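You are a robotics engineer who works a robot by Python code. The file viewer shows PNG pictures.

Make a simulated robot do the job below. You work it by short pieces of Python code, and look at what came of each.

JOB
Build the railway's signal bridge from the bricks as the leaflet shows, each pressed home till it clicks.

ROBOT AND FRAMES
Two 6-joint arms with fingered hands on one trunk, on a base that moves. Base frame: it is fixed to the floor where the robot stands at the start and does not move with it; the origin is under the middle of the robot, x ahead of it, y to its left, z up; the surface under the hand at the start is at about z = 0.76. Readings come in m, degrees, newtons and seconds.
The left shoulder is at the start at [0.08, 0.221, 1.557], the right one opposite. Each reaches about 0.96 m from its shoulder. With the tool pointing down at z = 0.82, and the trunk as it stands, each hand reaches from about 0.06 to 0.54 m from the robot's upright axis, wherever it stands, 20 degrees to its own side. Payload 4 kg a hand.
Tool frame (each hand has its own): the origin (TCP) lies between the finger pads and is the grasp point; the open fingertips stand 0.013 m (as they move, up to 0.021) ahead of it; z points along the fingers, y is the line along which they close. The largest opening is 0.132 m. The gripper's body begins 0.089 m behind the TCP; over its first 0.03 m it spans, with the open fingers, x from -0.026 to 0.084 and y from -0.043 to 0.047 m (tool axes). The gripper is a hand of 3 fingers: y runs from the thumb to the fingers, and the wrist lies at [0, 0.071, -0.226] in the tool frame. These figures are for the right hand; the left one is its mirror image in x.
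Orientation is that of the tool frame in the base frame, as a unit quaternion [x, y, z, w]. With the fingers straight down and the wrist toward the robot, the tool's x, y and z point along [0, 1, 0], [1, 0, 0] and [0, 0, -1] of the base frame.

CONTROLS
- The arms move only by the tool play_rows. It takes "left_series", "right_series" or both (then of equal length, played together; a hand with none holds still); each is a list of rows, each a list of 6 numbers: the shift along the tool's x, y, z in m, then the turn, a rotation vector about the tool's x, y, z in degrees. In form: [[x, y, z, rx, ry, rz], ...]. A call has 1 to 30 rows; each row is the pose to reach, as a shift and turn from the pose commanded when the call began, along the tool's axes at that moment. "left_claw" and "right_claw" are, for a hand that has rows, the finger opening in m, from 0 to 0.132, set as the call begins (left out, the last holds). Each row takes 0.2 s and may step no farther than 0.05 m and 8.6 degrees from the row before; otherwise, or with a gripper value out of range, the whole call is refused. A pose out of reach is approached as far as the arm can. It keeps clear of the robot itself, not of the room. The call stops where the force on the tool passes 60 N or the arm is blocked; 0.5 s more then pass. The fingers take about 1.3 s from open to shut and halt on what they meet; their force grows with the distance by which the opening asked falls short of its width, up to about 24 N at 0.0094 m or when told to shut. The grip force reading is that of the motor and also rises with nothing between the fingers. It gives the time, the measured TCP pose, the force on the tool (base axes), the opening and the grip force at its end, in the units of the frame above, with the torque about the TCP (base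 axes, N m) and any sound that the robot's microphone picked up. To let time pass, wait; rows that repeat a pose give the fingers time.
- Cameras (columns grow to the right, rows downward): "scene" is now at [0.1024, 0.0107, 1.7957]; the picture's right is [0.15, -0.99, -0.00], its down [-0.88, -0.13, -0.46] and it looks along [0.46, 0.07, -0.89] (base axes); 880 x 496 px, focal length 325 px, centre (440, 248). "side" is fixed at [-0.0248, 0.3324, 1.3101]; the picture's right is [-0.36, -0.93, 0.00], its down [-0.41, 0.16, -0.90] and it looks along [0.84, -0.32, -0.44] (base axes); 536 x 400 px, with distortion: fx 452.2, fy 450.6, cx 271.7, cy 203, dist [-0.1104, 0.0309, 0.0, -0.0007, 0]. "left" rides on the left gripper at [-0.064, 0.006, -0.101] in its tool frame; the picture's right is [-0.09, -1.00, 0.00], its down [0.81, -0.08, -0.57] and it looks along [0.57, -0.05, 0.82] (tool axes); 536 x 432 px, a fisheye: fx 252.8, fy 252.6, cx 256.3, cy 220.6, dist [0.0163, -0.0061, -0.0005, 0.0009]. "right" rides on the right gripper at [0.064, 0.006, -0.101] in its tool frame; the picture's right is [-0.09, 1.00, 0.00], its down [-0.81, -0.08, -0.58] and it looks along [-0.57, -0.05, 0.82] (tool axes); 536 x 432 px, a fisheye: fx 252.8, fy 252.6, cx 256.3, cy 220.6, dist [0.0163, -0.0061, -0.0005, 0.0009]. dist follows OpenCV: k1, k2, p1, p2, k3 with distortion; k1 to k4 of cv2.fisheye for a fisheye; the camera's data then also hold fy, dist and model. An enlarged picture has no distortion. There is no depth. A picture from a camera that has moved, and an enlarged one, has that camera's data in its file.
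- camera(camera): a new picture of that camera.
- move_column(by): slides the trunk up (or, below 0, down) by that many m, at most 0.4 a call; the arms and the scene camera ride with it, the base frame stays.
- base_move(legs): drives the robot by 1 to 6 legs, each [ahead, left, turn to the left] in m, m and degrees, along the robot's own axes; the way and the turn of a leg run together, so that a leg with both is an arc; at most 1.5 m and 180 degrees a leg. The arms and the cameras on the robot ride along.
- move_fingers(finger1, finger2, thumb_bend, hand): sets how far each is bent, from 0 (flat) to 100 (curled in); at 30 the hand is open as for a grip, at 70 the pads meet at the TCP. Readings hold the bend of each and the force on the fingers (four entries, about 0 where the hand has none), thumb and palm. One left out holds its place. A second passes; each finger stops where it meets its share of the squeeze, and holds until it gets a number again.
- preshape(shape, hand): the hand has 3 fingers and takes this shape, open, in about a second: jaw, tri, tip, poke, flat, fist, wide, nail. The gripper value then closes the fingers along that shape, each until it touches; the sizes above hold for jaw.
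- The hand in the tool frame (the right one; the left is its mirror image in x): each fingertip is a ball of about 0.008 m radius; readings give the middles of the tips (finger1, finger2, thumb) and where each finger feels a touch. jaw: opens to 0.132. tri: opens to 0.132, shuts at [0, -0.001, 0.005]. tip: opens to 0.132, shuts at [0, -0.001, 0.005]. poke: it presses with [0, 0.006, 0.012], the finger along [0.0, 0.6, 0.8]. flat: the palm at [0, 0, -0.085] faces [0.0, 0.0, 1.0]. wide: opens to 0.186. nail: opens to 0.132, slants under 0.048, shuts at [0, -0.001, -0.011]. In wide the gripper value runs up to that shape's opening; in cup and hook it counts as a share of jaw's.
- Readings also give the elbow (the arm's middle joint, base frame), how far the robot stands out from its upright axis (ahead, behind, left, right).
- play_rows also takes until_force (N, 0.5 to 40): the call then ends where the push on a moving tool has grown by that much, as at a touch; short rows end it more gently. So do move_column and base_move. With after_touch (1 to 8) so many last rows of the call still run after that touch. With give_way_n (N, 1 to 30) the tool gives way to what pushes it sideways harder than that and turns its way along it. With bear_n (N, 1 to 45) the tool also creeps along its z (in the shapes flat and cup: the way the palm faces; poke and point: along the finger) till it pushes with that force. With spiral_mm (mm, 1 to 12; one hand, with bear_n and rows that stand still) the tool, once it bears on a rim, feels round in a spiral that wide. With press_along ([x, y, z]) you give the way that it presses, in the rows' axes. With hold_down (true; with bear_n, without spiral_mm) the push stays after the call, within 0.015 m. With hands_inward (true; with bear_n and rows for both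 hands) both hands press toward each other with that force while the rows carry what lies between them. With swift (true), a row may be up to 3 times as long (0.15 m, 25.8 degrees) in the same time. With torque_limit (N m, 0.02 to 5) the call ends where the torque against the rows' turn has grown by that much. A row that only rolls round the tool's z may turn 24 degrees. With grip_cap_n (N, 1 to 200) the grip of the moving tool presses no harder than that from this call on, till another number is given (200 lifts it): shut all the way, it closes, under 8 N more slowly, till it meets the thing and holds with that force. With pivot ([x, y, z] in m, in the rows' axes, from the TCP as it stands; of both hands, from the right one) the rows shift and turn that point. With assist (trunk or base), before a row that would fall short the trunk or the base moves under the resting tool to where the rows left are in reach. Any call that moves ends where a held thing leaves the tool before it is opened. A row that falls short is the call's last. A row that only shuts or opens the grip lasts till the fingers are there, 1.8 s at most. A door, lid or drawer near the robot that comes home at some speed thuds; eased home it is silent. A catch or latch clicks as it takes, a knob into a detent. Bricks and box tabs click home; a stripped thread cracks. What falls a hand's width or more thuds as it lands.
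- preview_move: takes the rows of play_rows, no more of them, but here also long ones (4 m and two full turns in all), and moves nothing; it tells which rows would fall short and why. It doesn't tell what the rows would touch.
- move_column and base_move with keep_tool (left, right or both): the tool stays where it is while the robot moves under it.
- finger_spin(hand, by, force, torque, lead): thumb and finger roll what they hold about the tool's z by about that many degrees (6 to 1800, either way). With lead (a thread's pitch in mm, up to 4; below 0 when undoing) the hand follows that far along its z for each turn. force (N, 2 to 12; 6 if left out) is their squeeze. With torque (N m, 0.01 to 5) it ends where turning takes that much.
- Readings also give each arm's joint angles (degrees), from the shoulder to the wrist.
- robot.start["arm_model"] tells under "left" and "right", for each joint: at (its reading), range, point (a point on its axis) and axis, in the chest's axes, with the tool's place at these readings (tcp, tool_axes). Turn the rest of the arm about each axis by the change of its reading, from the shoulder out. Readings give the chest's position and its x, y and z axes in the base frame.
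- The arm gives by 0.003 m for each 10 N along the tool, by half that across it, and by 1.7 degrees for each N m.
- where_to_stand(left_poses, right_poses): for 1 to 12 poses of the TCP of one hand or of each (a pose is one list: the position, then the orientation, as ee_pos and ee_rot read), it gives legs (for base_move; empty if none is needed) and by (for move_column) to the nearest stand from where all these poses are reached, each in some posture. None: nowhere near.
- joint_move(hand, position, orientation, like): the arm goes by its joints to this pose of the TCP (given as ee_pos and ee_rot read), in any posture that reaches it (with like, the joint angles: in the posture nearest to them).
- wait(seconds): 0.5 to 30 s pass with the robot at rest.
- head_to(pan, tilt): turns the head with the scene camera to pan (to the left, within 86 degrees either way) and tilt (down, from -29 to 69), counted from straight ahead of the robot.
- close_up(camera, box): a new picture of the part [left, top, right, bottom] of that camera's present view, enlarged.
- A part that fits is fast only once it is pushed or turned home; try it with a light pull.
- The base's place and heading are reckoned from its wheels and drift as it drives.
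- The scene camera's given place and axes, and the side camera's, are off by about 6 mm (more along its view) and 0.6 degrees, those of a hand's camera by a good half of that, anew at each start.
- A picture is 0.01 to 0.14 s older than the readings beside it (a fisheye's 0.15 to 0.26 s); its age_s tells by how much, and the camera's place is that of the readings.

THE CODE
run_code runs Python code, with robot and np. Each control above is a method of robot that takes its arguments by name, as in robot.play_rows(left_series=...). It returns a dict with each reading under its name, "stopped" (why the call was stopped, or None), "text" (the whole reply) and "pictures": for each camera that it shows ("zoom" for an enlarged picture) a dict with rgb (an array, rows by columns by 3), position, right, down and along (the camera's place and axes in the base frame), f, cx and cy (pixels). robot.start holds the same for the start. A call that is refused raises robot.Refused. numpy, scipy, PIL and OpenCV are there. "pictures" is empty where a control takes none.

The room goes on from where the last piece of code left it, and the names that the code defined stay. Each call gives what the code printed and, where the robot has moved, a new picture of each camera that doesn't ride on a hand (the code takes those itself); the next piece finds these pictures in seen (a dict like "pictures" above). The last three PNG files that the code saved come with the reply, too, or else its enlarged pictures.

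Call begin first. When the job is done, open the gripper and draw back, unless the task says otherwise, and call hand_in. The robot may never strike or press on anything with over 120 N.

Request:
begin()

```text
The code runs in /workdir/runs/start0.
time_s: 0.0
left_ee_pos: [0.6008, 0.2211, 0.942]
left_ee_rot: [0.708, 0.707, 0.0, 0.001]
left_ft_force: [0.7, -0.5, -0.5]
left_wrist_torque: [0.03, -0.04, 0.0]
left_finger_gap: 0.1318
left_gripper_force: 0.1
left_shape: jaw
left_bend: [30.0, 30.0, 30.0]
left_finger forces: [0.1, 0.0, 0.1, 0.0, 0.1, 0.1]
left_fingertips: [[-0.0122, 0.0742, 0.0044], [0.0116, 0.0737, 0.0052], [-0.0005, -0.0745, 0.0044]]
left_joint angles: [0.0, 38.8, 0.0, 37.4, 0.0, -115.9, 0.0]
left_elbow: [0.3447, 0.2196, 1.2882]
right_ee_pos: [0.584, -0.0922, 0.9427]
right_ee_rot: [0.707, 0.707, 0.0, 0.0]
right_ft_force: [0.6, -0.1, -0.5]
right_wrist_torque: [-0.01, -0.03, 0.01]
right_finger_gap: 0.1319
right_gripper_force: 0.1
right_shape: jaw
right_bend: [30.0, 30.0, 30.0]
right_finger forces: [0.0, 0.0, 0.0, 0.0, 0.0, 0.0]
right_fingertips: [[0.0119, 0.0739, 0.0056], [-0.0124, 0.0742, 0.0046], [-0.0001, -0.075, 0.0049]]
right_joint angles: [-12.7, 37.9, 0.0, 39.1, 9.0, -115.9, 13.7]
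right_elbow: [0.334, -0.1639, 1.2835]
trunk travel left (down, up): [-0.81, 0.03]
robot x, y, heading: [0.0023, 0.0031, -0.0]
stands out: [0.726, 0.29, 0.293, 0.306]
chest position: [0.006, 0.0003, 1.5573]
chest axes: [[1.0, 0.0, -0.0035], [0.0, 1.0, -0.0004], [0.0035, 0.0004, 1.0]]
head pan, tilt: [8.6, 62.3]
at 0 s; pictures: scene, side
```

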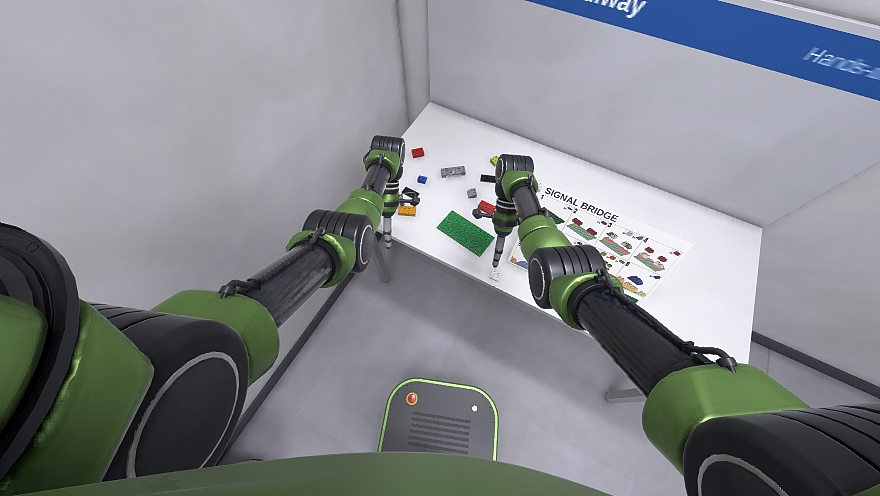

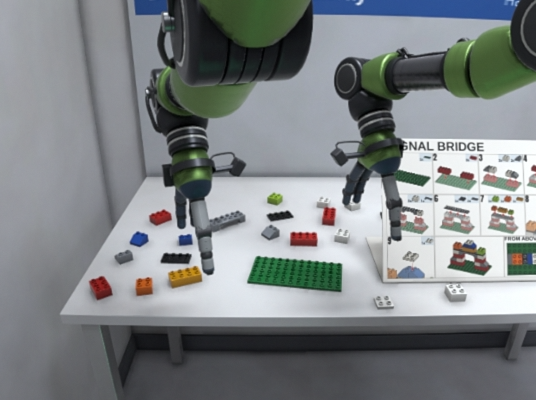

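```python
print(robot.start.keys())
print(robot.start['arm_model'])
from PIL import Image
def save(p,name):
    Image.fromarray(np.asarray(p['rgb']).astype(np.uint8)).save(name)
r=robot.close_up(camera='scene',box=[500,170,700,320]); print(r['text']); p=r['pictures']['zoom']; save(p,'a.png'); print({k:v for k,v in p.items() if k!='rgb'}, p['rgb'].shape)
r=robot.close_up(camera='side',box=[376,130,536,290]); save(r['pictures']['zoom'],'b.png')
r=robot.camera(camera='right'); save(r['pictures']['right'],'c.png')
```

```text
dict_keys(['stopped', 'text', 'time_s', 'left_ee_pos', 'left_ee_rot', 'left_ft_force', 'left_wrist_torque', 'left_finger_gap', 'left_gripper_force', 'left_shape', 'left_bend', 'left_finger forces', 'left_fingertips', 'left_joint angles', 'left_elbow', 'right_ee_pos', 'right_ee_rot', 'right_ft_force', 'right_wrist_torque', 'right_finger_gap', 'right_gripper_force', 'right_shape', 'right_bend', 'right_finger forces', 'right_fingertips', 'right_joint angles', 'right_elbow', 'trunk travel left (down, up)', 'robot x, y, heading', 'stands out', 'chest position', 'chest axes', 'head pan, tilt', 'pictures', 'arm_model'])
{'left': {'at': [0.0, 38.76, 0.0, 37.35, 0.0, -115.92, 0.0], 'range': [[-107.0, 107.0], [-66.0, 124.0], [0.0, 0.0], [2.0, 147.0], [-164.0, 164.0], [-115.0, 115.0], [-172.0, 172.0]], 'point': [[0.0741, 0.2202, 0.1041], [0.0745, 0.2203, 0.0005], [0.1452, 0.2203, -0.087], [0.3398, 0.2204, -0.2672], [0.4371, 0.2204, -0.33], [0.6631, 0.2204, -0.385], [0.6185, 0.2205, -0.439]], 'axis': [[-0.0035, -0.0004, 1.0], [0.0001, -1.0, -0.0004], [0.0, 0.0, 0.0], [0.0001, -1.0, -0.0004], [-0.9716, -0.0001, 0.2366], [0.0001, -1.0, -0.0003], [0.6376, -0.0002, 0.7704]], 'slides': [False, False, False, False, False, False, False], 'tcp': [0.5939, 0.2205, -0.6111],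 'tool_axes': [[-0.0001, 1.0, 0.0004], [1.0, 0.0001, 0.0068], [0.0068, 0.0004, -1.0]]}, 'right': {'at': [-12.68, 37.93, 0.0, 39.05, 8.99, -115.87, 13.74], 'range': [[-107.0, 107.0], [-66.0, 124.0], [0.0, 0.0], [2.0, 147.0], [-164.0, 164.0], [-115.0, 115.0], [-172.0, 172.0]], 'point': [[0.0741, -0.2214, 0.1039], [0.0745, -0.2214, 0.0003], [0.1423, -0.2062, -0.0882], [0.3296, -0.1641, -0.2712], [0.4255, -0.1426, -0.3325], [0.6467, -0.0929, -0.3841], [0.602, -0.0928, -0.438]], 'axis': [[0.0035, 0.0004, -1.0], [0.2194, -0.9756, 0.0004], [0.0, 0.0, 0.0], [0.2194, -0.9756, 0.0004], [0.9513, 0.2139, -0.2218], [0.183, -0.9713, -0.1519], [-0.6382, 0.0002, -0.7699]], 'slides': [False, False, False, False, False, False, False], 'tcp': [0.5773, -0.0928, -0.6101], 'tool_axes': [[-0.0001, 1.0, 0.0003], [1.0, 0.0001, 0.006], [0.006, 0.0003, -1.0]]}}
3.31 times; it has an f, cx and cy of its own
{'position': array([0.1024, 0.0107, 1.7957]), 'right': array([ 1.496e-01, -9.887e-01, -2.000e-04]), 'down': array([-0.8768, -0.1326, -0.4623]), 'along': array([ 0.4571,  0.0693, -0.8867]), 'f': 1074.7, 'cx': -89.1, 'cy': 257.9, 'age_s': 0.117} (496, 880, 3)
at 0 s; pictures: a.png, b.png, c.png
```

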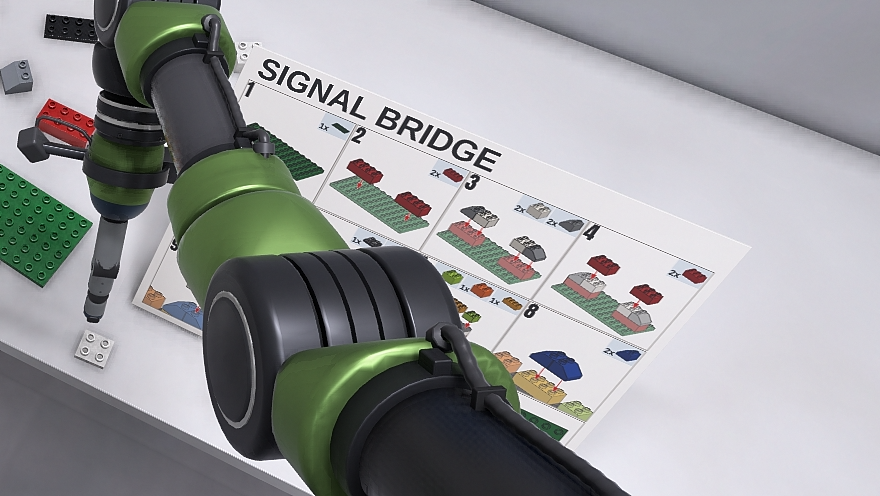

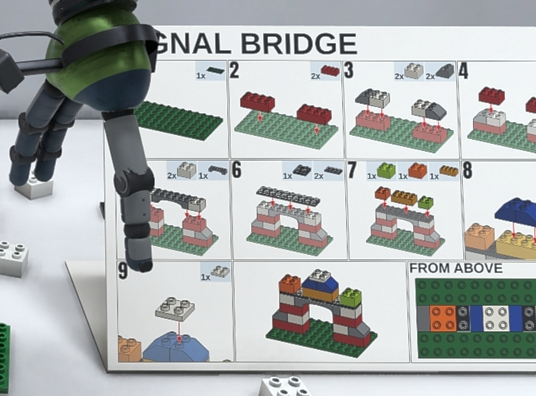

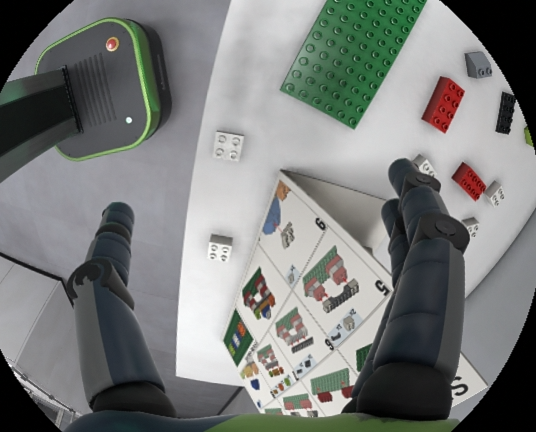

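```python
import cv2, time
from scipy.spatial.transform import Rotation as Rot
from PIL import Image, ImageDraw
np.set_printoptions(precision=4,suppress=True,linewidth=160)
S={}  # last readings
def upd(r):
    for k,v in r.items():
        if k not in('pictures','text'): S[k]=v
    return r
upd(robot.start)
def save(p,name,scale=1):
    a=p['rgb'] if isinstance(p,dict) else p
    im=Image.fromarray(np.asarray(a).astype(np.uint8))
    if scale!=1: im=im.resize((int(im.width*scale),int(im.height*scale)),Image.LANCZOS)
    im.save(name)
def cam(c):
    r=robot.camera(camera=c); return r['pictures'][c]
def zoom(c,box):
    r=robot.close_up(camera=c,box=[int(round(b)) for b in box]); return r['pictures']['zoom']
def info(p): return {k:v for k,v in p.items() if k!='rgb'}
def ray(p,uv):
    uv=np.array(uv,float).reshape(-1,2)
    fx=p['f']; fy=p.get('fy',fx)
    K=np.array([[fx,0,p['cx']],[0,fy,p['cy']],[0,0,1.]])
    if 'dist' in p and p['dist'] is not None:
        d=np.array(p['dist'],float)
        if 'fish' in str(p.get('model','')):
            xd=(uv[:,0]-p['cx'])/fx; yd=(uv[:,1]-p['cy'])/fy
            thd=np.hypot(xd,yd); th=thd.copy()
            for _ in range(10):
                th=thd/(1+d[0]*th**2+d[1]*th**4+d[2]*th**6+d[3]*th**8)
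            s=np.sin(th)/np.maximum(thd,1e-9)
            v=np.c_[xd*s,yd*s,np.cos(th)]
        else:
            n=cv2.undistortPoints(uv.reshape(-1,1,2),K,d).reshape(-1,2); v=np.c_[n,np.ones(len(n))]
    else:
        v=np.c_[(uv[:,0]-p['cx'])/fx,(uv[:,1]-p['cy'])/fy,np.ones(len(uv))]
    M=np.array([p['right'],p['down'],p['along']])
    w=v@M
    return w/np.linalg.norm(w,axis=1,keepdims=True)
def onz(p,uv,z):
    w=ray(p,uv); o=np.array(p['position'])
    t=(z-o[2])/w[:,2]
    return (o+w*t[:,None]).squeeze()
def proj(p,X):
    X=np.array(X,float).reshape(-1,3)
    M=np.array([p['right'],p['down'],p['along']])
    v=(X-np.array(p['position']))@M.T
    fx=p['f']; fy=p.get('fy',fx)
    if 'dist' in p and p['dist'] is not None:
        d=np.array(p['dist'],float)
        if 'fish' in str(p.get('model','')):
            rr=np.hypot(v[:,0],v[:,1]); th=np.arctan2(rr,v[:,2])
            thd=th*(1+d[0]*th**2+d[1]*th**4+d[2]*th**6+d[3]*th**8)
            s=thd/np.maximum(rr,1e-12)
            return np.c_[p['cx']+fx*v[:,0]*s,p['cy']+fy*v[:,1]*s]
        K=np.array([[fx,0,p['cx']],[0,fy,p['cy']],[0,0,1.]])
        return cv2.projectPoints(v,np.zeros(3),np.zeros(3),K,d)[0].reshape(-1,2)
    return np.c_[p['cx']+fx*v[:,0]/v[:,2],p['cy']+fy*v[:,1]/v[:,2]]
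p=cam('right'); print(info(p))
pl=cam('left'); save(pl,'c.png',1.5)
z=zoom('side',[60,170,260,320]); save(z,'a.png',1.5); print(info(z))
z=zoom('side',[230,170,430,320]); save(z,'b.png',1.5)
sc=robot.start['pictures']['scene']
for uv in [(431,102),(762,228),(392,236),(752,360),(467,234),(437,228),(452,210),(495,236),(480,257)]:
    print(uv,onz(sc,uv,0.76))
```

```text
{'position': array([ 0.5909, -0.0275,  1.0433]), 'right': array([ 0.9957, -0.0929,  0.0011]), 'down': array([-0.0766, -0.8137,  0.5761]), 'along': array([-0.0526, -0.5738, -0.8174]), 'f': 252.8, 'cx': 256.3, 'cy': 220.6, 'fy': 252.6, 'dist': array([ 0.0163, -0.0061, -0.0005,  0.0009]), 'model': 'fisheye', 'age_s': 0.211}
{'position': array([-0.0248,  0.3324,  1.3101]), 'right': array([-0.3564, -0.9343,  0.    ]), 'down': array([-0.4072,  0.1553, -0.9001]), 'along': array([ 0.841 , -0.3208, -0.4358]), 'f': 1154.3, 'cx': 561.3, 'cy': 86.4, 'age_s': 0.12}
(431, 102) [1.3941 0.249  0.76  ]
(762, 228) [ 0.8978 -1.0777  0.76  ]
(392, 236) [0.6591 0.273  0.76  ]
(752, 360) [ 0.398  -0.9056  0.76  ]
(467, 234) [0.7085 0.0022 0.76  ]
(437, 228) [0.7175 0.1152 0.76  ]
(452, 210) [0.8054 0.0708 0.76  ]
(495, 236) [ 0.7155 -0.1002  0.76  ]
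(480, 257) [ 0.6219 -0.0538  0.76  ]
at 0 s; pictures: c.png, a.png, b.png
```

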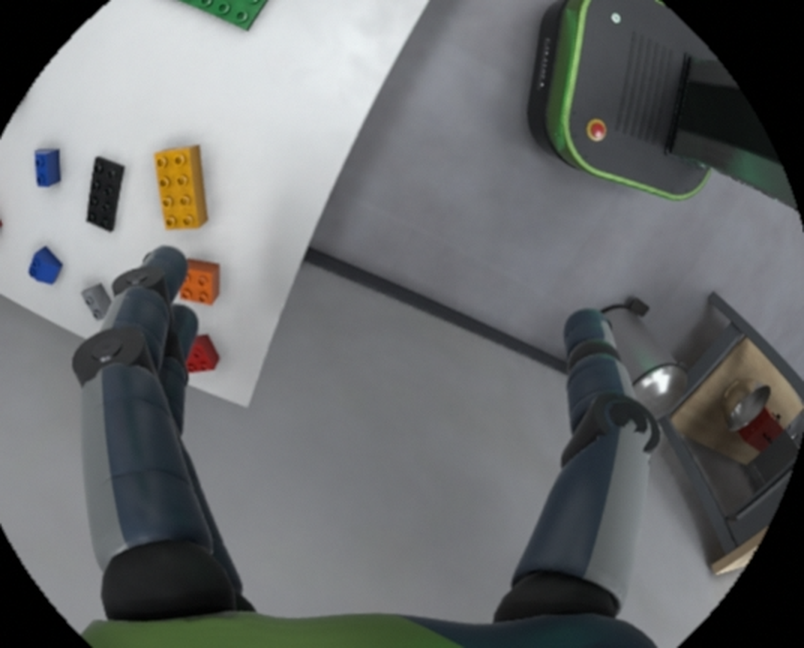

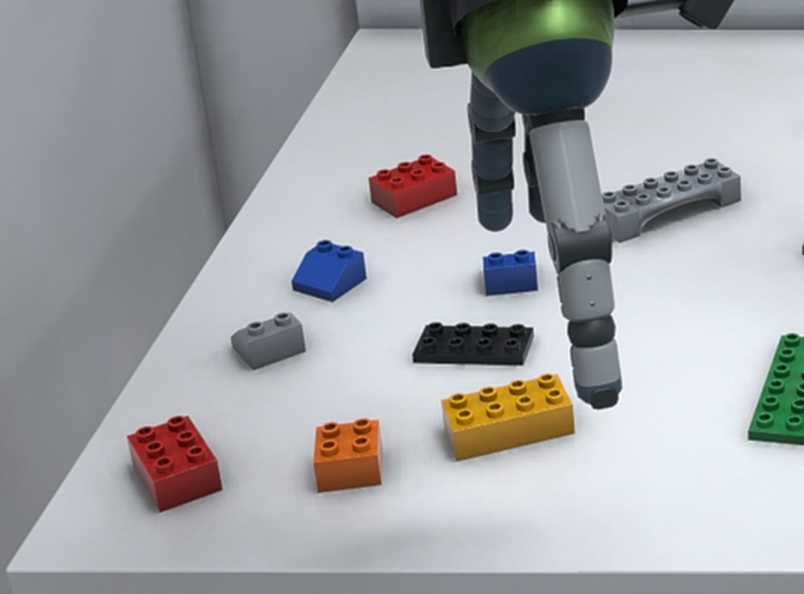

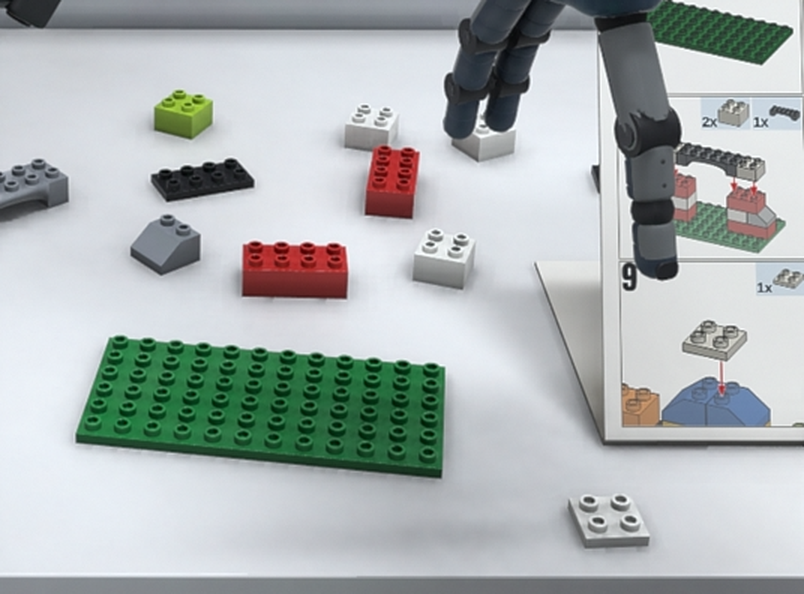

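```python
def pose(h):
    return np.array(S[h+'_ee_pos'],float), Rot.from_quat(S[h+'_ee_rot'])
def rows_to(h,pos,R=None,step=0.045,astep=8.0,hold=0):
    p0,R0=pose(h)
    if R is None: R=R0
    d=R0.inv().apply(np.array(pos,float)-p0)
    rv=(R0.inv()*R).as_rotvec(degrees=True)
    n=int(max(1,np.ceil(np.linalg.norm(d)/step),np.ceil(np.linalg.norm(rv)/astep)))
    rows=[list(map(float,np.r_[d*(i/n),rv*(i/n)])) for i in range(1,n+1)]
    return rows+[rows[-1]]*hold
def short(r,h):
    print(h,'t=%.1f'%r['time_s'],'pos',np.array(r[h+'_ee_pos']),'F',r[h+'_ft_force'],'gap',r[h+'_finger_gap'],'grip',r[h+'_gripper_force'],'stopped:',r['stopped'])
def goto(h,pos,R=None,claw=None,step=0.045,astep=8.0,hold=0,quiet=False,**kw):
    rows=rows_to(h,pos,R,step,astep,hold)
    a={h+'_series':rows}
    if claw is not None: a[h+'_claw']=claw
    r=upd(robot.play_rows(**a,**kw))
    if not quiet or r['stopped']: short(r,h)
    return r
R0=Rot.from_matrix(np.array([[0,1,0],[1,0,0],[0,0,-1.]]).T)
def Rdown(yaw): return Rot.from_euler('z',yaw,degrees=True)*R0
r=goto('right',[0.42,-0.42,1.05],Rdown(0)); print(r['text'])
```

```text
right t=0.6 pos [ 0.5851 -0.0931  0.9434] F [-0.1, 0.8, 0.5] gap 0.1319 grip 0.0 stopped: None
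time_s: 0.6
left_ee_pos: [0.6006, 0.2212, 0.9415]
left_ee_rot: [0.708, 0.707, -0.001, 0.0]
left_ft_force: [-0.2, 0.6, -0.4]
left_wrist_torque: [-0.01, -0.03, 0.01]
left_finger_gap: 0.1318
left_gripper_force: 0.1
left_shape: jaw
left_bend: [30.0, 30.0, 30.0]
left_finger forces: [0.0, 0.0, 0.0, 0.0, 0.0, 0.0]
left_fingertips: [[-0.0122, 0.0742, 0.0044], [0.0116, 0.0737, 0.0052], [-0.0005, -0.0745, 0.0044]]
left_joint angles: [0.0, 38.9, 0.0, 37.0, 0.0, -115.8, 0.0]
left_elbow: [0.344, 0.2215, 1.2883]
right_ee_pos: [0.5851, -0.0931, 0.9434]
right_ee_rot: [0.707, 0.707, 0.0, 0.0]
right_ft_force: [-0.1, 0.8, 0.5]
right_wrist_torque: [-0.01, 0.02, 0.02]
right_finger_gap: 0.1319
right_gripper_force: 0.0
right_shape: jaw
right_bend: [30.0, 30.0, 30.0]
right_finger forces: [0.0, 0.1, 0.1, 0.0, 0.0, 0.1]
right_fingertips: [[0.0119, 0.0739, 0.0056], [-0.0124, 0.0742, 0.0046], [-0.0001, -0.075, 0.0049]]
right_joint angles: [-12.6, 38.0, 0.0, 38.9, 8.9, -115.9, 13.6]
right_elbow: [0.334, -0.1629, 1.2864]
right hand out of reach, approached as far as the arm can: row 1 (row 1: joint 5 at its end (1 is at the shoulder); short by 0.043 m and 0.0 degrees)
right joints allow a turn about the tool's z of: [160.0, -180.0]
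trunk travel left (down, up): [-0.81, 0.03]
robot x, y, heading: [0.0023, 0.0031, -0.0]
stands out: [0.726, 0.29, 0.293, 0.306]
chest position: [0.0061, 0.0002, 1.5573]
chest axes: [[1.0, 0.0, -0.0036], [0.0, 1.0, -0.0003], [0.0036, 0.0003, 1.0]]
head pan, tilt: [8.6, 62.3]
at 1 s; pictures: scene, side
```

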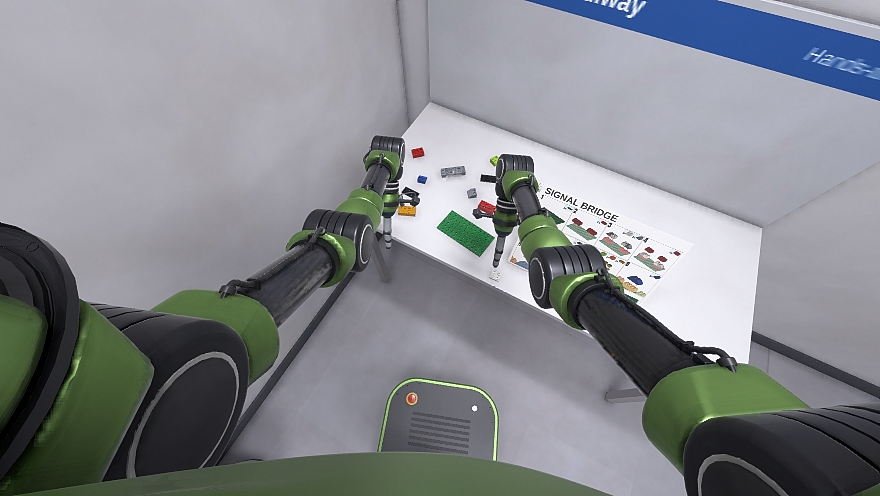

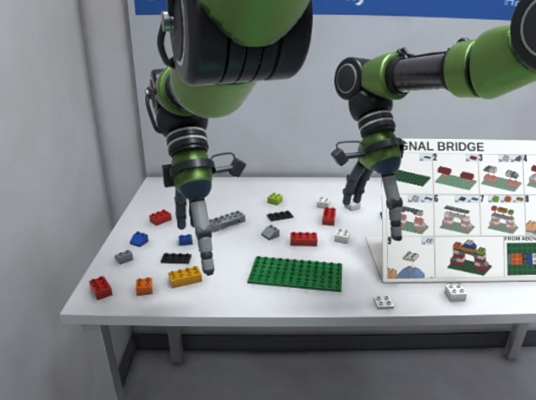

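```python
from scipy.optimize import least_squares
AM=robot.start['arm_model']
def fk_chest(h,q):
    m=AM[h]; R=np.eye(3); t=np.zeros(3); pts=[]
    for i in range(7):
        a=np.array(m['axis'][i]); p=np.array(m['point'][i])
        pts.append(R@p+t)
        if np.linalg.norm(a)<0.5: continue
        Ri=Rot.from_rotvec(a/np.linalg.norm(a)*np.radians(q[i]-m['at'][i])).as_matrix()
        t=R@(p-Ri@p)+t; R=R@Ri
    return R@np.array(m['tcp'])+t, R@np.array(m['tool_axes']).T, np.array(pts)
def chest():
    return np.array(S['chest position'],float), np.array(S['chest axes'],float).T
def fk(h,q,ch=None):
    c,C=ch or chest(); p,R,pts=fk_chest(h,q)
    return c+C@p, Rot.from_matrix(C@R), c+pts@C.T
idx=[0,1,3,4,5,6]
def ik(h,pos,R,q0=None,ch=None):
    m=AM[h]; q=np.array(q0 if q0 is not None else S[h+'_joint angles'],float)
    lo=np.array([m['range'][i][0] for i in idx]); hi=np.array([m['range'][i][1] for i in idx])
    def f(x):
        qq=q.copy(); qq[idx]=x; p,Rr,_=fk(h,qq,ch)
        return np.r_[(p-pos),0.2*(R.inv()*Rr).as_rotvec()]
    s=least_squares(f,np.clip(q[idx],lo+.01,hi-.01),bounds=(lo,hi),x_scale=50,max_nfev=60)
    q[idx]=s.x
    return q,np.linalg.norm(s.fun)
print(fk('right',S['right_joint angles'])[0])
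for dz in (0,-0.15,-0.3):
  ch=(np.array([0,0,1.557+dz]),np.eye(3))
  print('dz',dz)
  for yaw in (0,45,90,135,-45,-90,-135):
    out=''
    for x in (0.3,0.4,0.5,0.6,0.7,0.8,0.9):
        o=''
        for zz in (0.78,0.92):
            q,e=ik('right',np.array([x,-0.1,zz]),Rdown(yaw),[0,38,0,39,0,-90,-yaw*0.8],ch)
            o+=('%4d'%q[5] if e<0.001 else '   .')
        out+=o+' |'
    print('%4d'%yaw,out)
```

```text
[ 0.5812 -0.0937  0.9451]
dz 0
   0 -103   . | -99   . |   .   . |   .   . |   .   . |   .   . |   .   . |
  45 -104   . | -99   . |   .   . |   .   . |   .   . |   .   . |   .   . |
  90  -93-114 | -87-109 |   .-102 |   . -91 |   .   . |   .   . |   .   . |
 135  -70 -88 | -63 -82 | -55 -76 |   . -69 |   .   . |   .   . |   .   . |
 -45  -88-108 | -88-111 |   .-108 |   . -96 |   .   . |   .   . |   .   . |
 -90  -63 -80 | -65 -84 | -62 -84 |   . -79 |   .   . |   .   . |   .   . |
-135  -29 -49 | -34 -56 | -35 -58 |   . -55 |   . -43 |   .   . |   .   . |
dz -0.15
   0    .   . |   .   . |   .   . |   .   . |   .   . |   .   . |   .   . |
  45    .   . |   .   . |   .   . | -98   . |   .   . |   .   . |   .   . |
  90    .   . |-110   . |-104   . | -93-113 |   . -98 |   .   . |   .   . |
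 135  -89-108 | -83-101 | -77 -96 | -70 -89 |   . -79 |   .   . |   .   . |
 -45 -110   . |-112   . |-110   . | -99   . |   .   . |   .   . |   .   . |
 -90  -81-100 | -85-104 | -86-103 | -81 -99 |   . -90 |   .   . |   .   . |
-135  -50 -73 | -57 -80 | -59 -81 | -56 -77 | -45 -69 |   .   . |   .   . |
dz -0.3
   0    .   . |   .   . |   .   . |   .   . |   .   . |   .   . |   .   . |
  45    .   . |   .   . |   .   . |   .   . |   .   . |   .   . |   .   . |
  90    .   . |   .   . |   .   . |-114   . |-100   . |   .   . |   .   . |
 135 -109   . |-103   . | -97-114 | -90-106 | -80 -96 |   . -78 |   .   . |
 -45    .   . |   .   . |   .   . |   .   . |   .   . |   .   . |   .   . |
 -90 -101   . |-105   . |-104   . |-100-114 | -91-106 |   .   . |   .   . |
-135  -75   . | -81-108 | -82-104 | -79 -98 | -71 -88 |   . -73 |   .   . |
at 1 s; pictures: none, as the robot has not moved
```

```python
def tri(obs):
    A=np.zeros((3,3)); b=np.zeros(3)
    for p,uv in obs:
        w=ray(p,uv)[0]; M=np.eye(3)-np.outer(w,w); A+=M; b+=M@np.array(p['position'])
    X=np.linalg.solve(A,b)
    return X,[float(np.linalg.norm(np.cross(X-np.array(p['position']),ray(p,uv)[0]))) for p,uv in obs]
sc=seen['scene']; sd=seen['side']
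print(tri([(sc,(543.4,182.7)),(sd,(382,138))]))
print(tri([(sc,(507.2,261.6)),(sd,(383,281))]))
print('leaflet top right',onz(sc,(694.3,244.7),0.97))
for uv in [(61,315),(300,316),(535,314),(147,177),(383,302),(455,292),(249,283),(341,289),(341,264),(255,257)]:
    print(uv,onz(sd,uv,0.76))
for uv in [(411,379),(497,405),(380,450)]: print(onz(sc,uv,0.25))
```

```text
(array([ 0.7566, -0.2081,  1.0225]), [0.009587582449332532, 0.009587582449332291])
(array([ 0.6137, -0.1538,  0.7591]), [0.005776980583680712, 0.005776980583680595])
leaflet top right [ 0.648  -0.6474  0.97  ]
(61, 315) [0.7247 0.4705 0.76  ]
(300, 316) [0.5688 0.05   0.76  ]
(535, 314) [ 0.403  -0.3678  0.76  ]
(147, 177) [1.3579 0.2319 0.76  ]
(383, 302) [ 0.5474 -0.1166  0.76  ]
(455, 292) [ 0.5192 -0.2706  0.76  ]
(249, 283) [0.7008 0.1054 0.76  ]
(341, 289) [ 0.6147 -0.0608  0.76  ]
(341, 264) [ 0.6953 -0.1047  0.76  ]
(255, 257) [0.7898 0.0617 0.76  ]
[0.2324 0.1605 0.25  ]
[ 0.1855 -0.2236  0.25  ]
[-0.0498  0.2337  0.25  ]
at 1 s; pictures: none, as the robot has not moved
```

```python
r=goto('right',pose('right')[0]+[-0.02,0,0],Rdown(-90))
print(r['right_joint angles'])
print(robot.preview_move(right_series=rows_to('right',[0.25,-0.45,0.95],Rdown(-120)))['text'])
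```

```text
right t=4.1 pos [ 0.5646 -0.0936  0.943 ] F [-0.6, -0.6, -0.3] gap 0.1319 grip 0.0 stopped: None
[-6.7, 16.7, 0.0, 73.2, 39.8, -85.8, 94.9]
right hand would fall short: row 11 (row 11: joint 5 at its end (1 is at the shoulder); short by 0.01 m and 1.0 degrees; no clear posture reaches the last pose from here; it does with the base -0.071 m ahead and 0.071 to the left; it does with the tool turned by [-8.0, -13.0, 0.0] degrees about the base axes; with assist the robot looks for a place from which the rows are in reach)
right fingertips at the last pose, as now bent (base frame): [[0.222, -0.519, 0.945], [0.201, -0.507, 0.945], [0.286, -0.384, 0.946]]
at 4 s; pictures: scene, side
```

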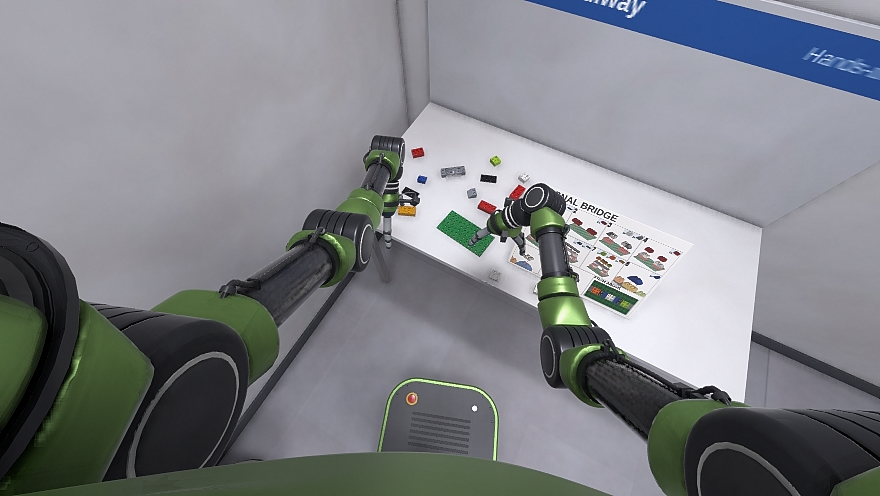

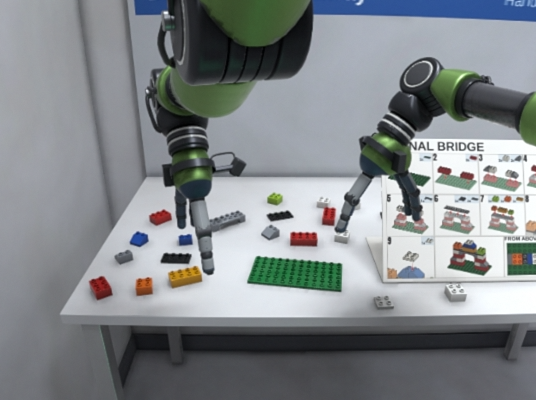

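```python
r=goto('right',[0.28,-0.33,0.90],Rdown(-130))
print(r['right_joint angles'])
r=upd(robot.head_to(pan=-25,tilt=55))
p=cam('scene'); save(p,'a.png')
print(proj(p,[[0.7566,-0.208,1.02],[0.6137,-0.154,0.76],[0.6,-0.6,1.02],[0.46,-0.55,0.76]]))
```

```text
right t=6.5 pos [ 0.2769 -0.3292  0.8989] F [0.4, 0.2, -0.4] gap 0.1319 grip 0.1 stopped: None
[47.6, -23.6, 0.0, 107.6, 39.8, -90.0, 80.4]
[[402.8188 216.1858]
 [410.0482 296.8446]
 [535.1266 210.6306]
 [528.3903 289.8657]]
at 8 s; pictures: scene, side, a.png
```

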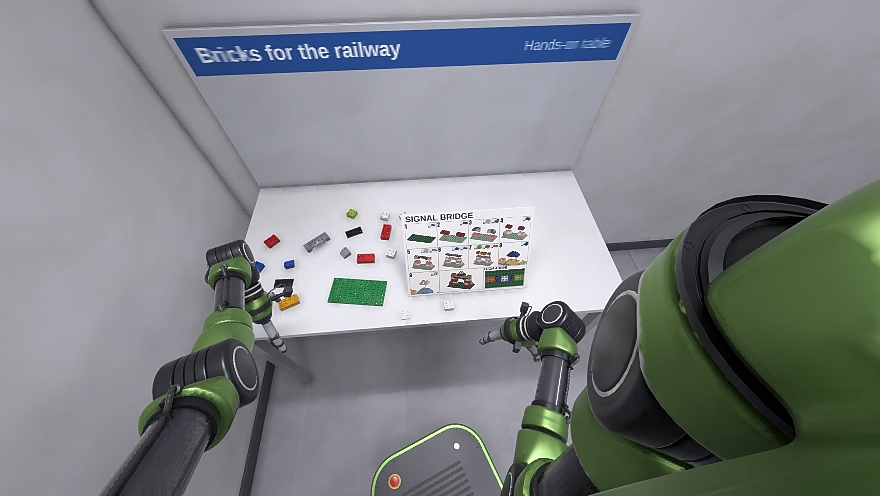

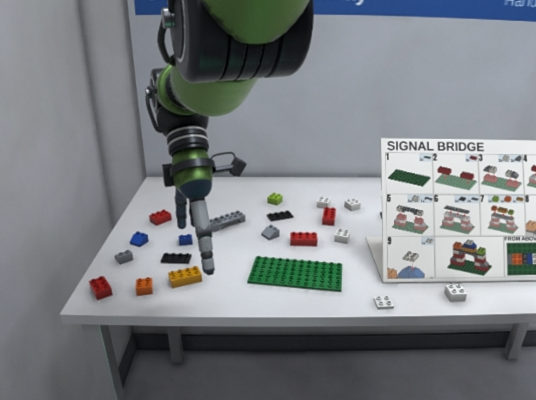

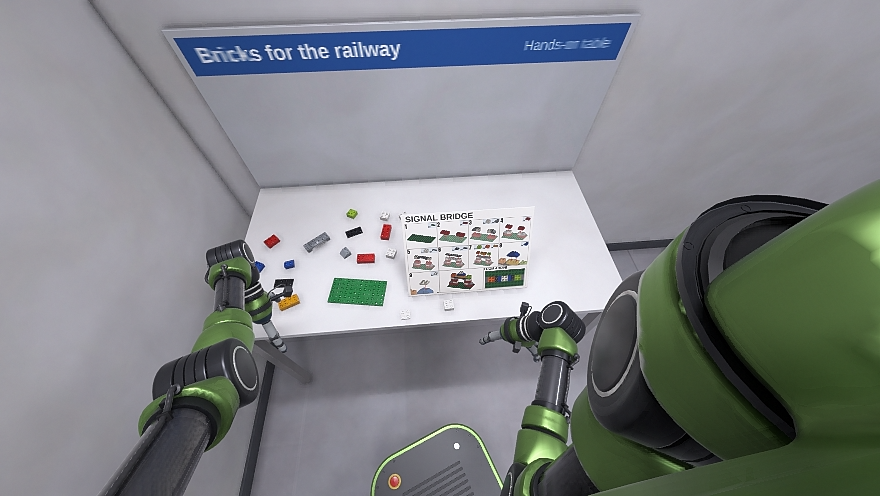

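```python
z=zoom('scene',[395,203,545,300]); save(z,'a.png',1.8); print(z['f'])
z=zoom('side',[425,150,525,225]); save(z,'b.png',2.2)
z=zoom('side',[425,205,536,285]); save(z,'c.png',2.2)
```

```text
1661.9
at 8 s; pictures: a.png, b.png, c.png
```

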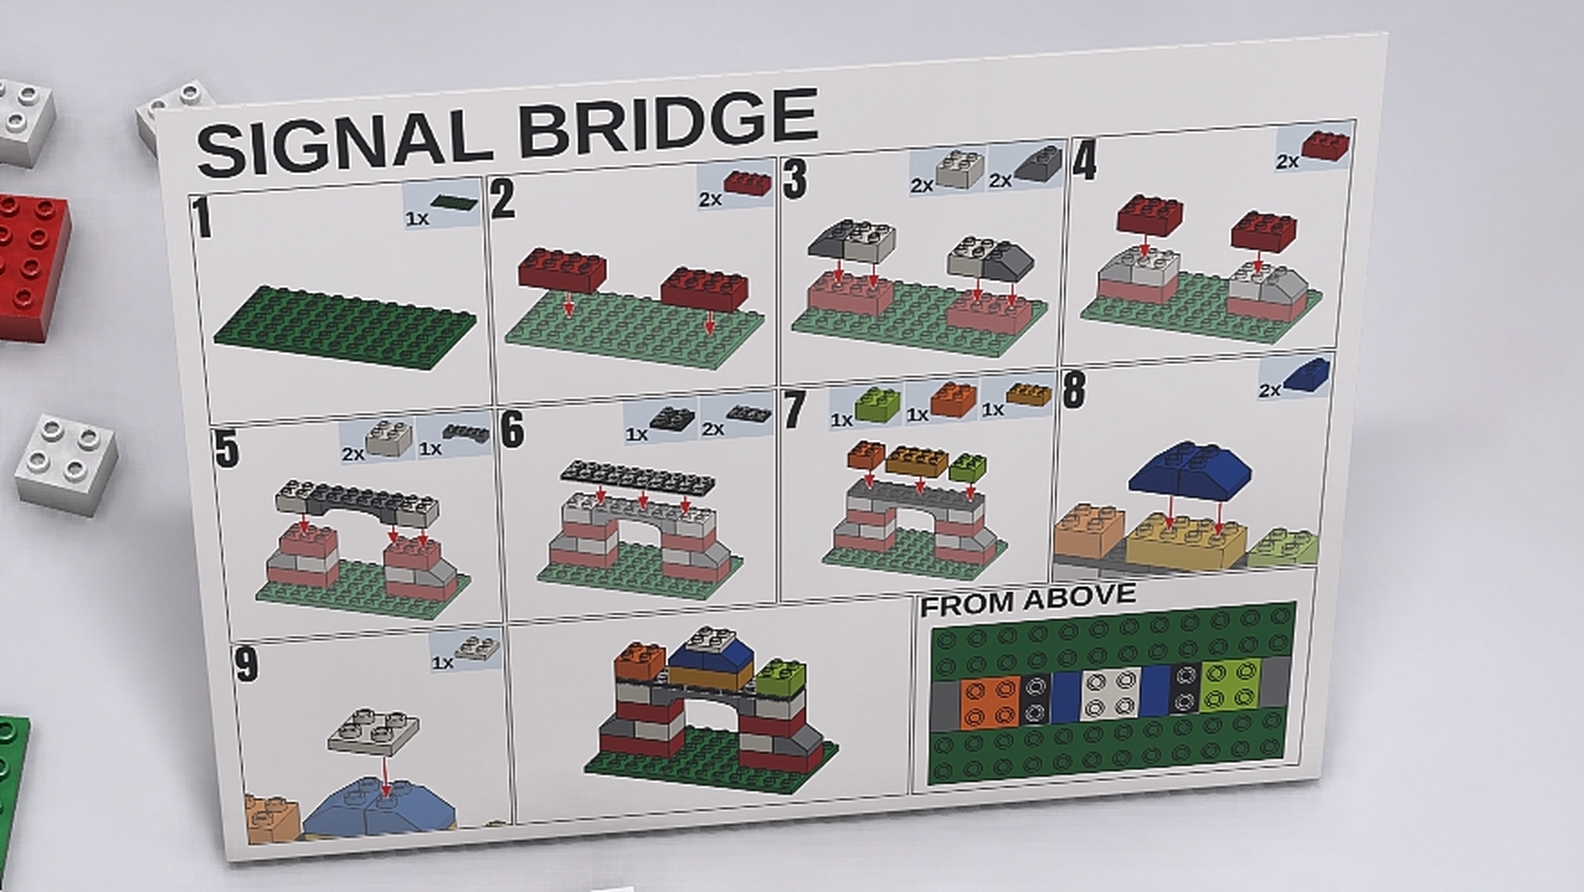

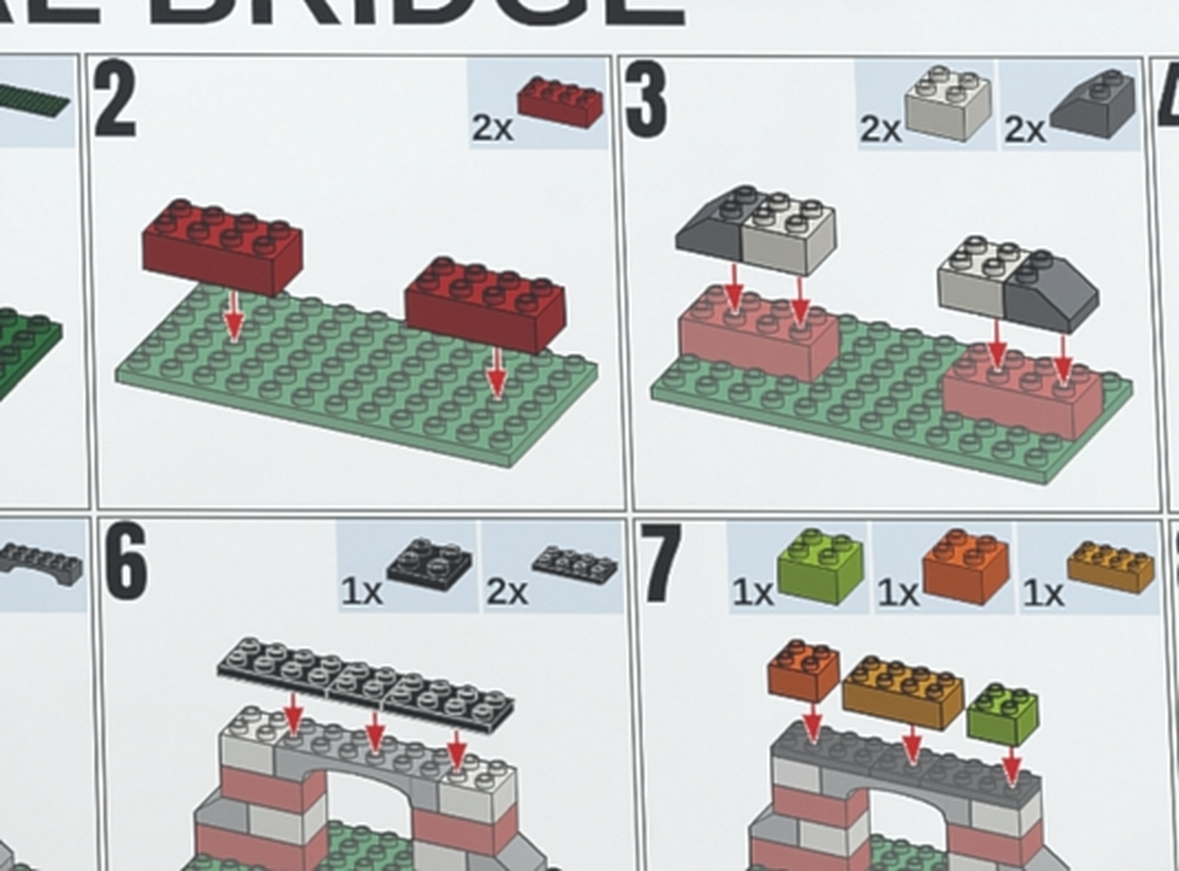

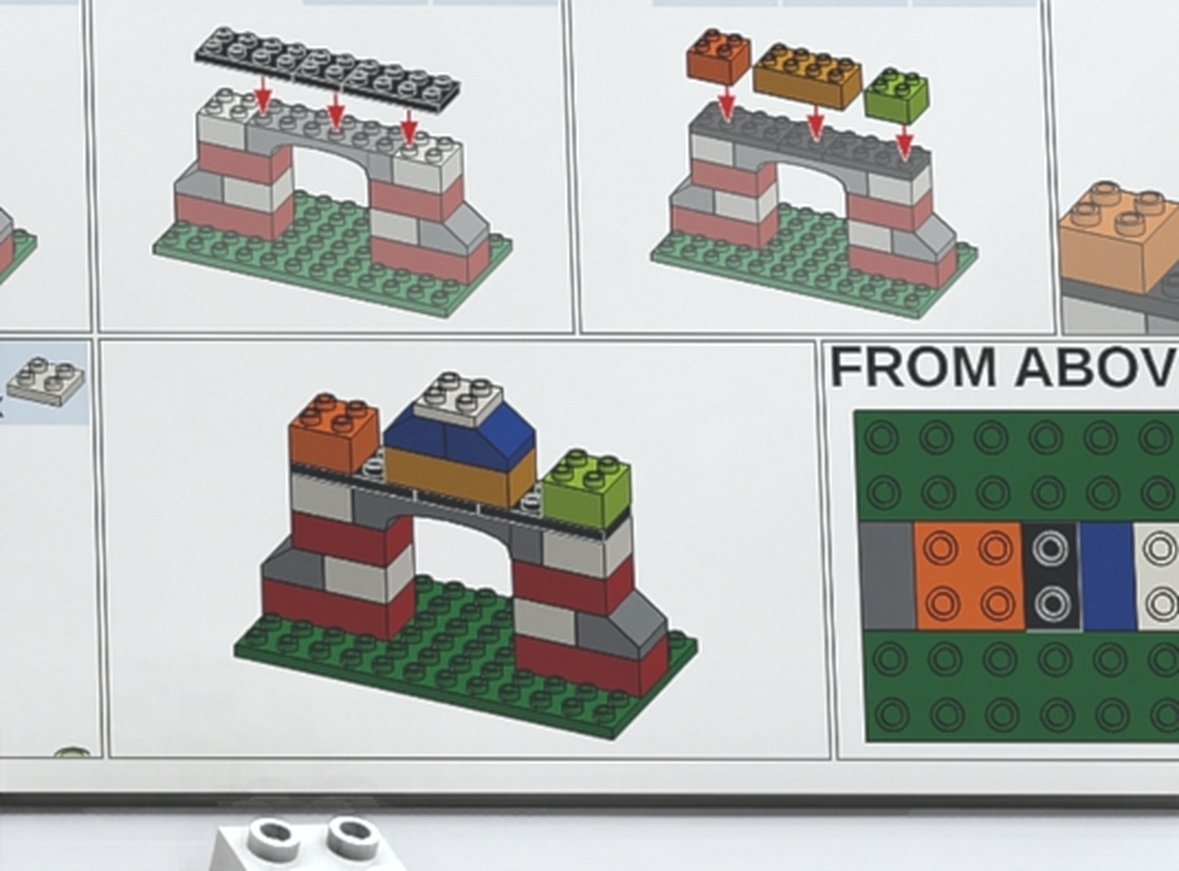

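```python
r=goto('left',pose('left')[0]+[-0.02,0,0],Rdown(90))
r=goto('left',[0.32,0.25,0.92],Rdown(130))
print(r['left_joint angles'])
r=upd(robot.head_to(pan=0,tilt=55))
p=cam('scene'); 
TH=np.radians(-21.0); U=np.array([np.cos(TH),np.sin(TH),0]); V=np.array([-np.sin(TH),np.cos(TH),0])
def uv(X): X=np.array(X); return np.stack([X@U,X@V,X[...,2]],-1)
def xyz(u,v,z): return u*U+v*V+np.array([0,0,z])
c=proj(p,[xyz(0.5,0.7,0.76),xyz(1.1,0.7,0.76),xyz(1.1,-0.15,0.76),xyz(0.5,-0.15,0.76)])
box=[c[:,0].min(),c[:,1].min(),c[:,0].max(),c[:,1].max()]
z=zoom('scene',box); save(z,'a.png',1.8); zs=z
z=zoom('side',[70,170,400,320]); save(z,'b.png',2.5); zd=z
```

```text
left t=10.8 pos [0.5796 0.2196 0.943 ] F [-0.1, 0.9, 0.3] gap 0.1318 grip 0.1 stopped: None
left t=12.5 pos [0.3241 0.2519 0.9185] F [0.0, 0.0, 0.3] gap 0.1318 grip 0.0 stopped: None
[23.3, -24.8, 0.0, 111.5, 39.4, -77.0, 100.6]
at 14 s; pictures: scene, side, a.png, b.png
```

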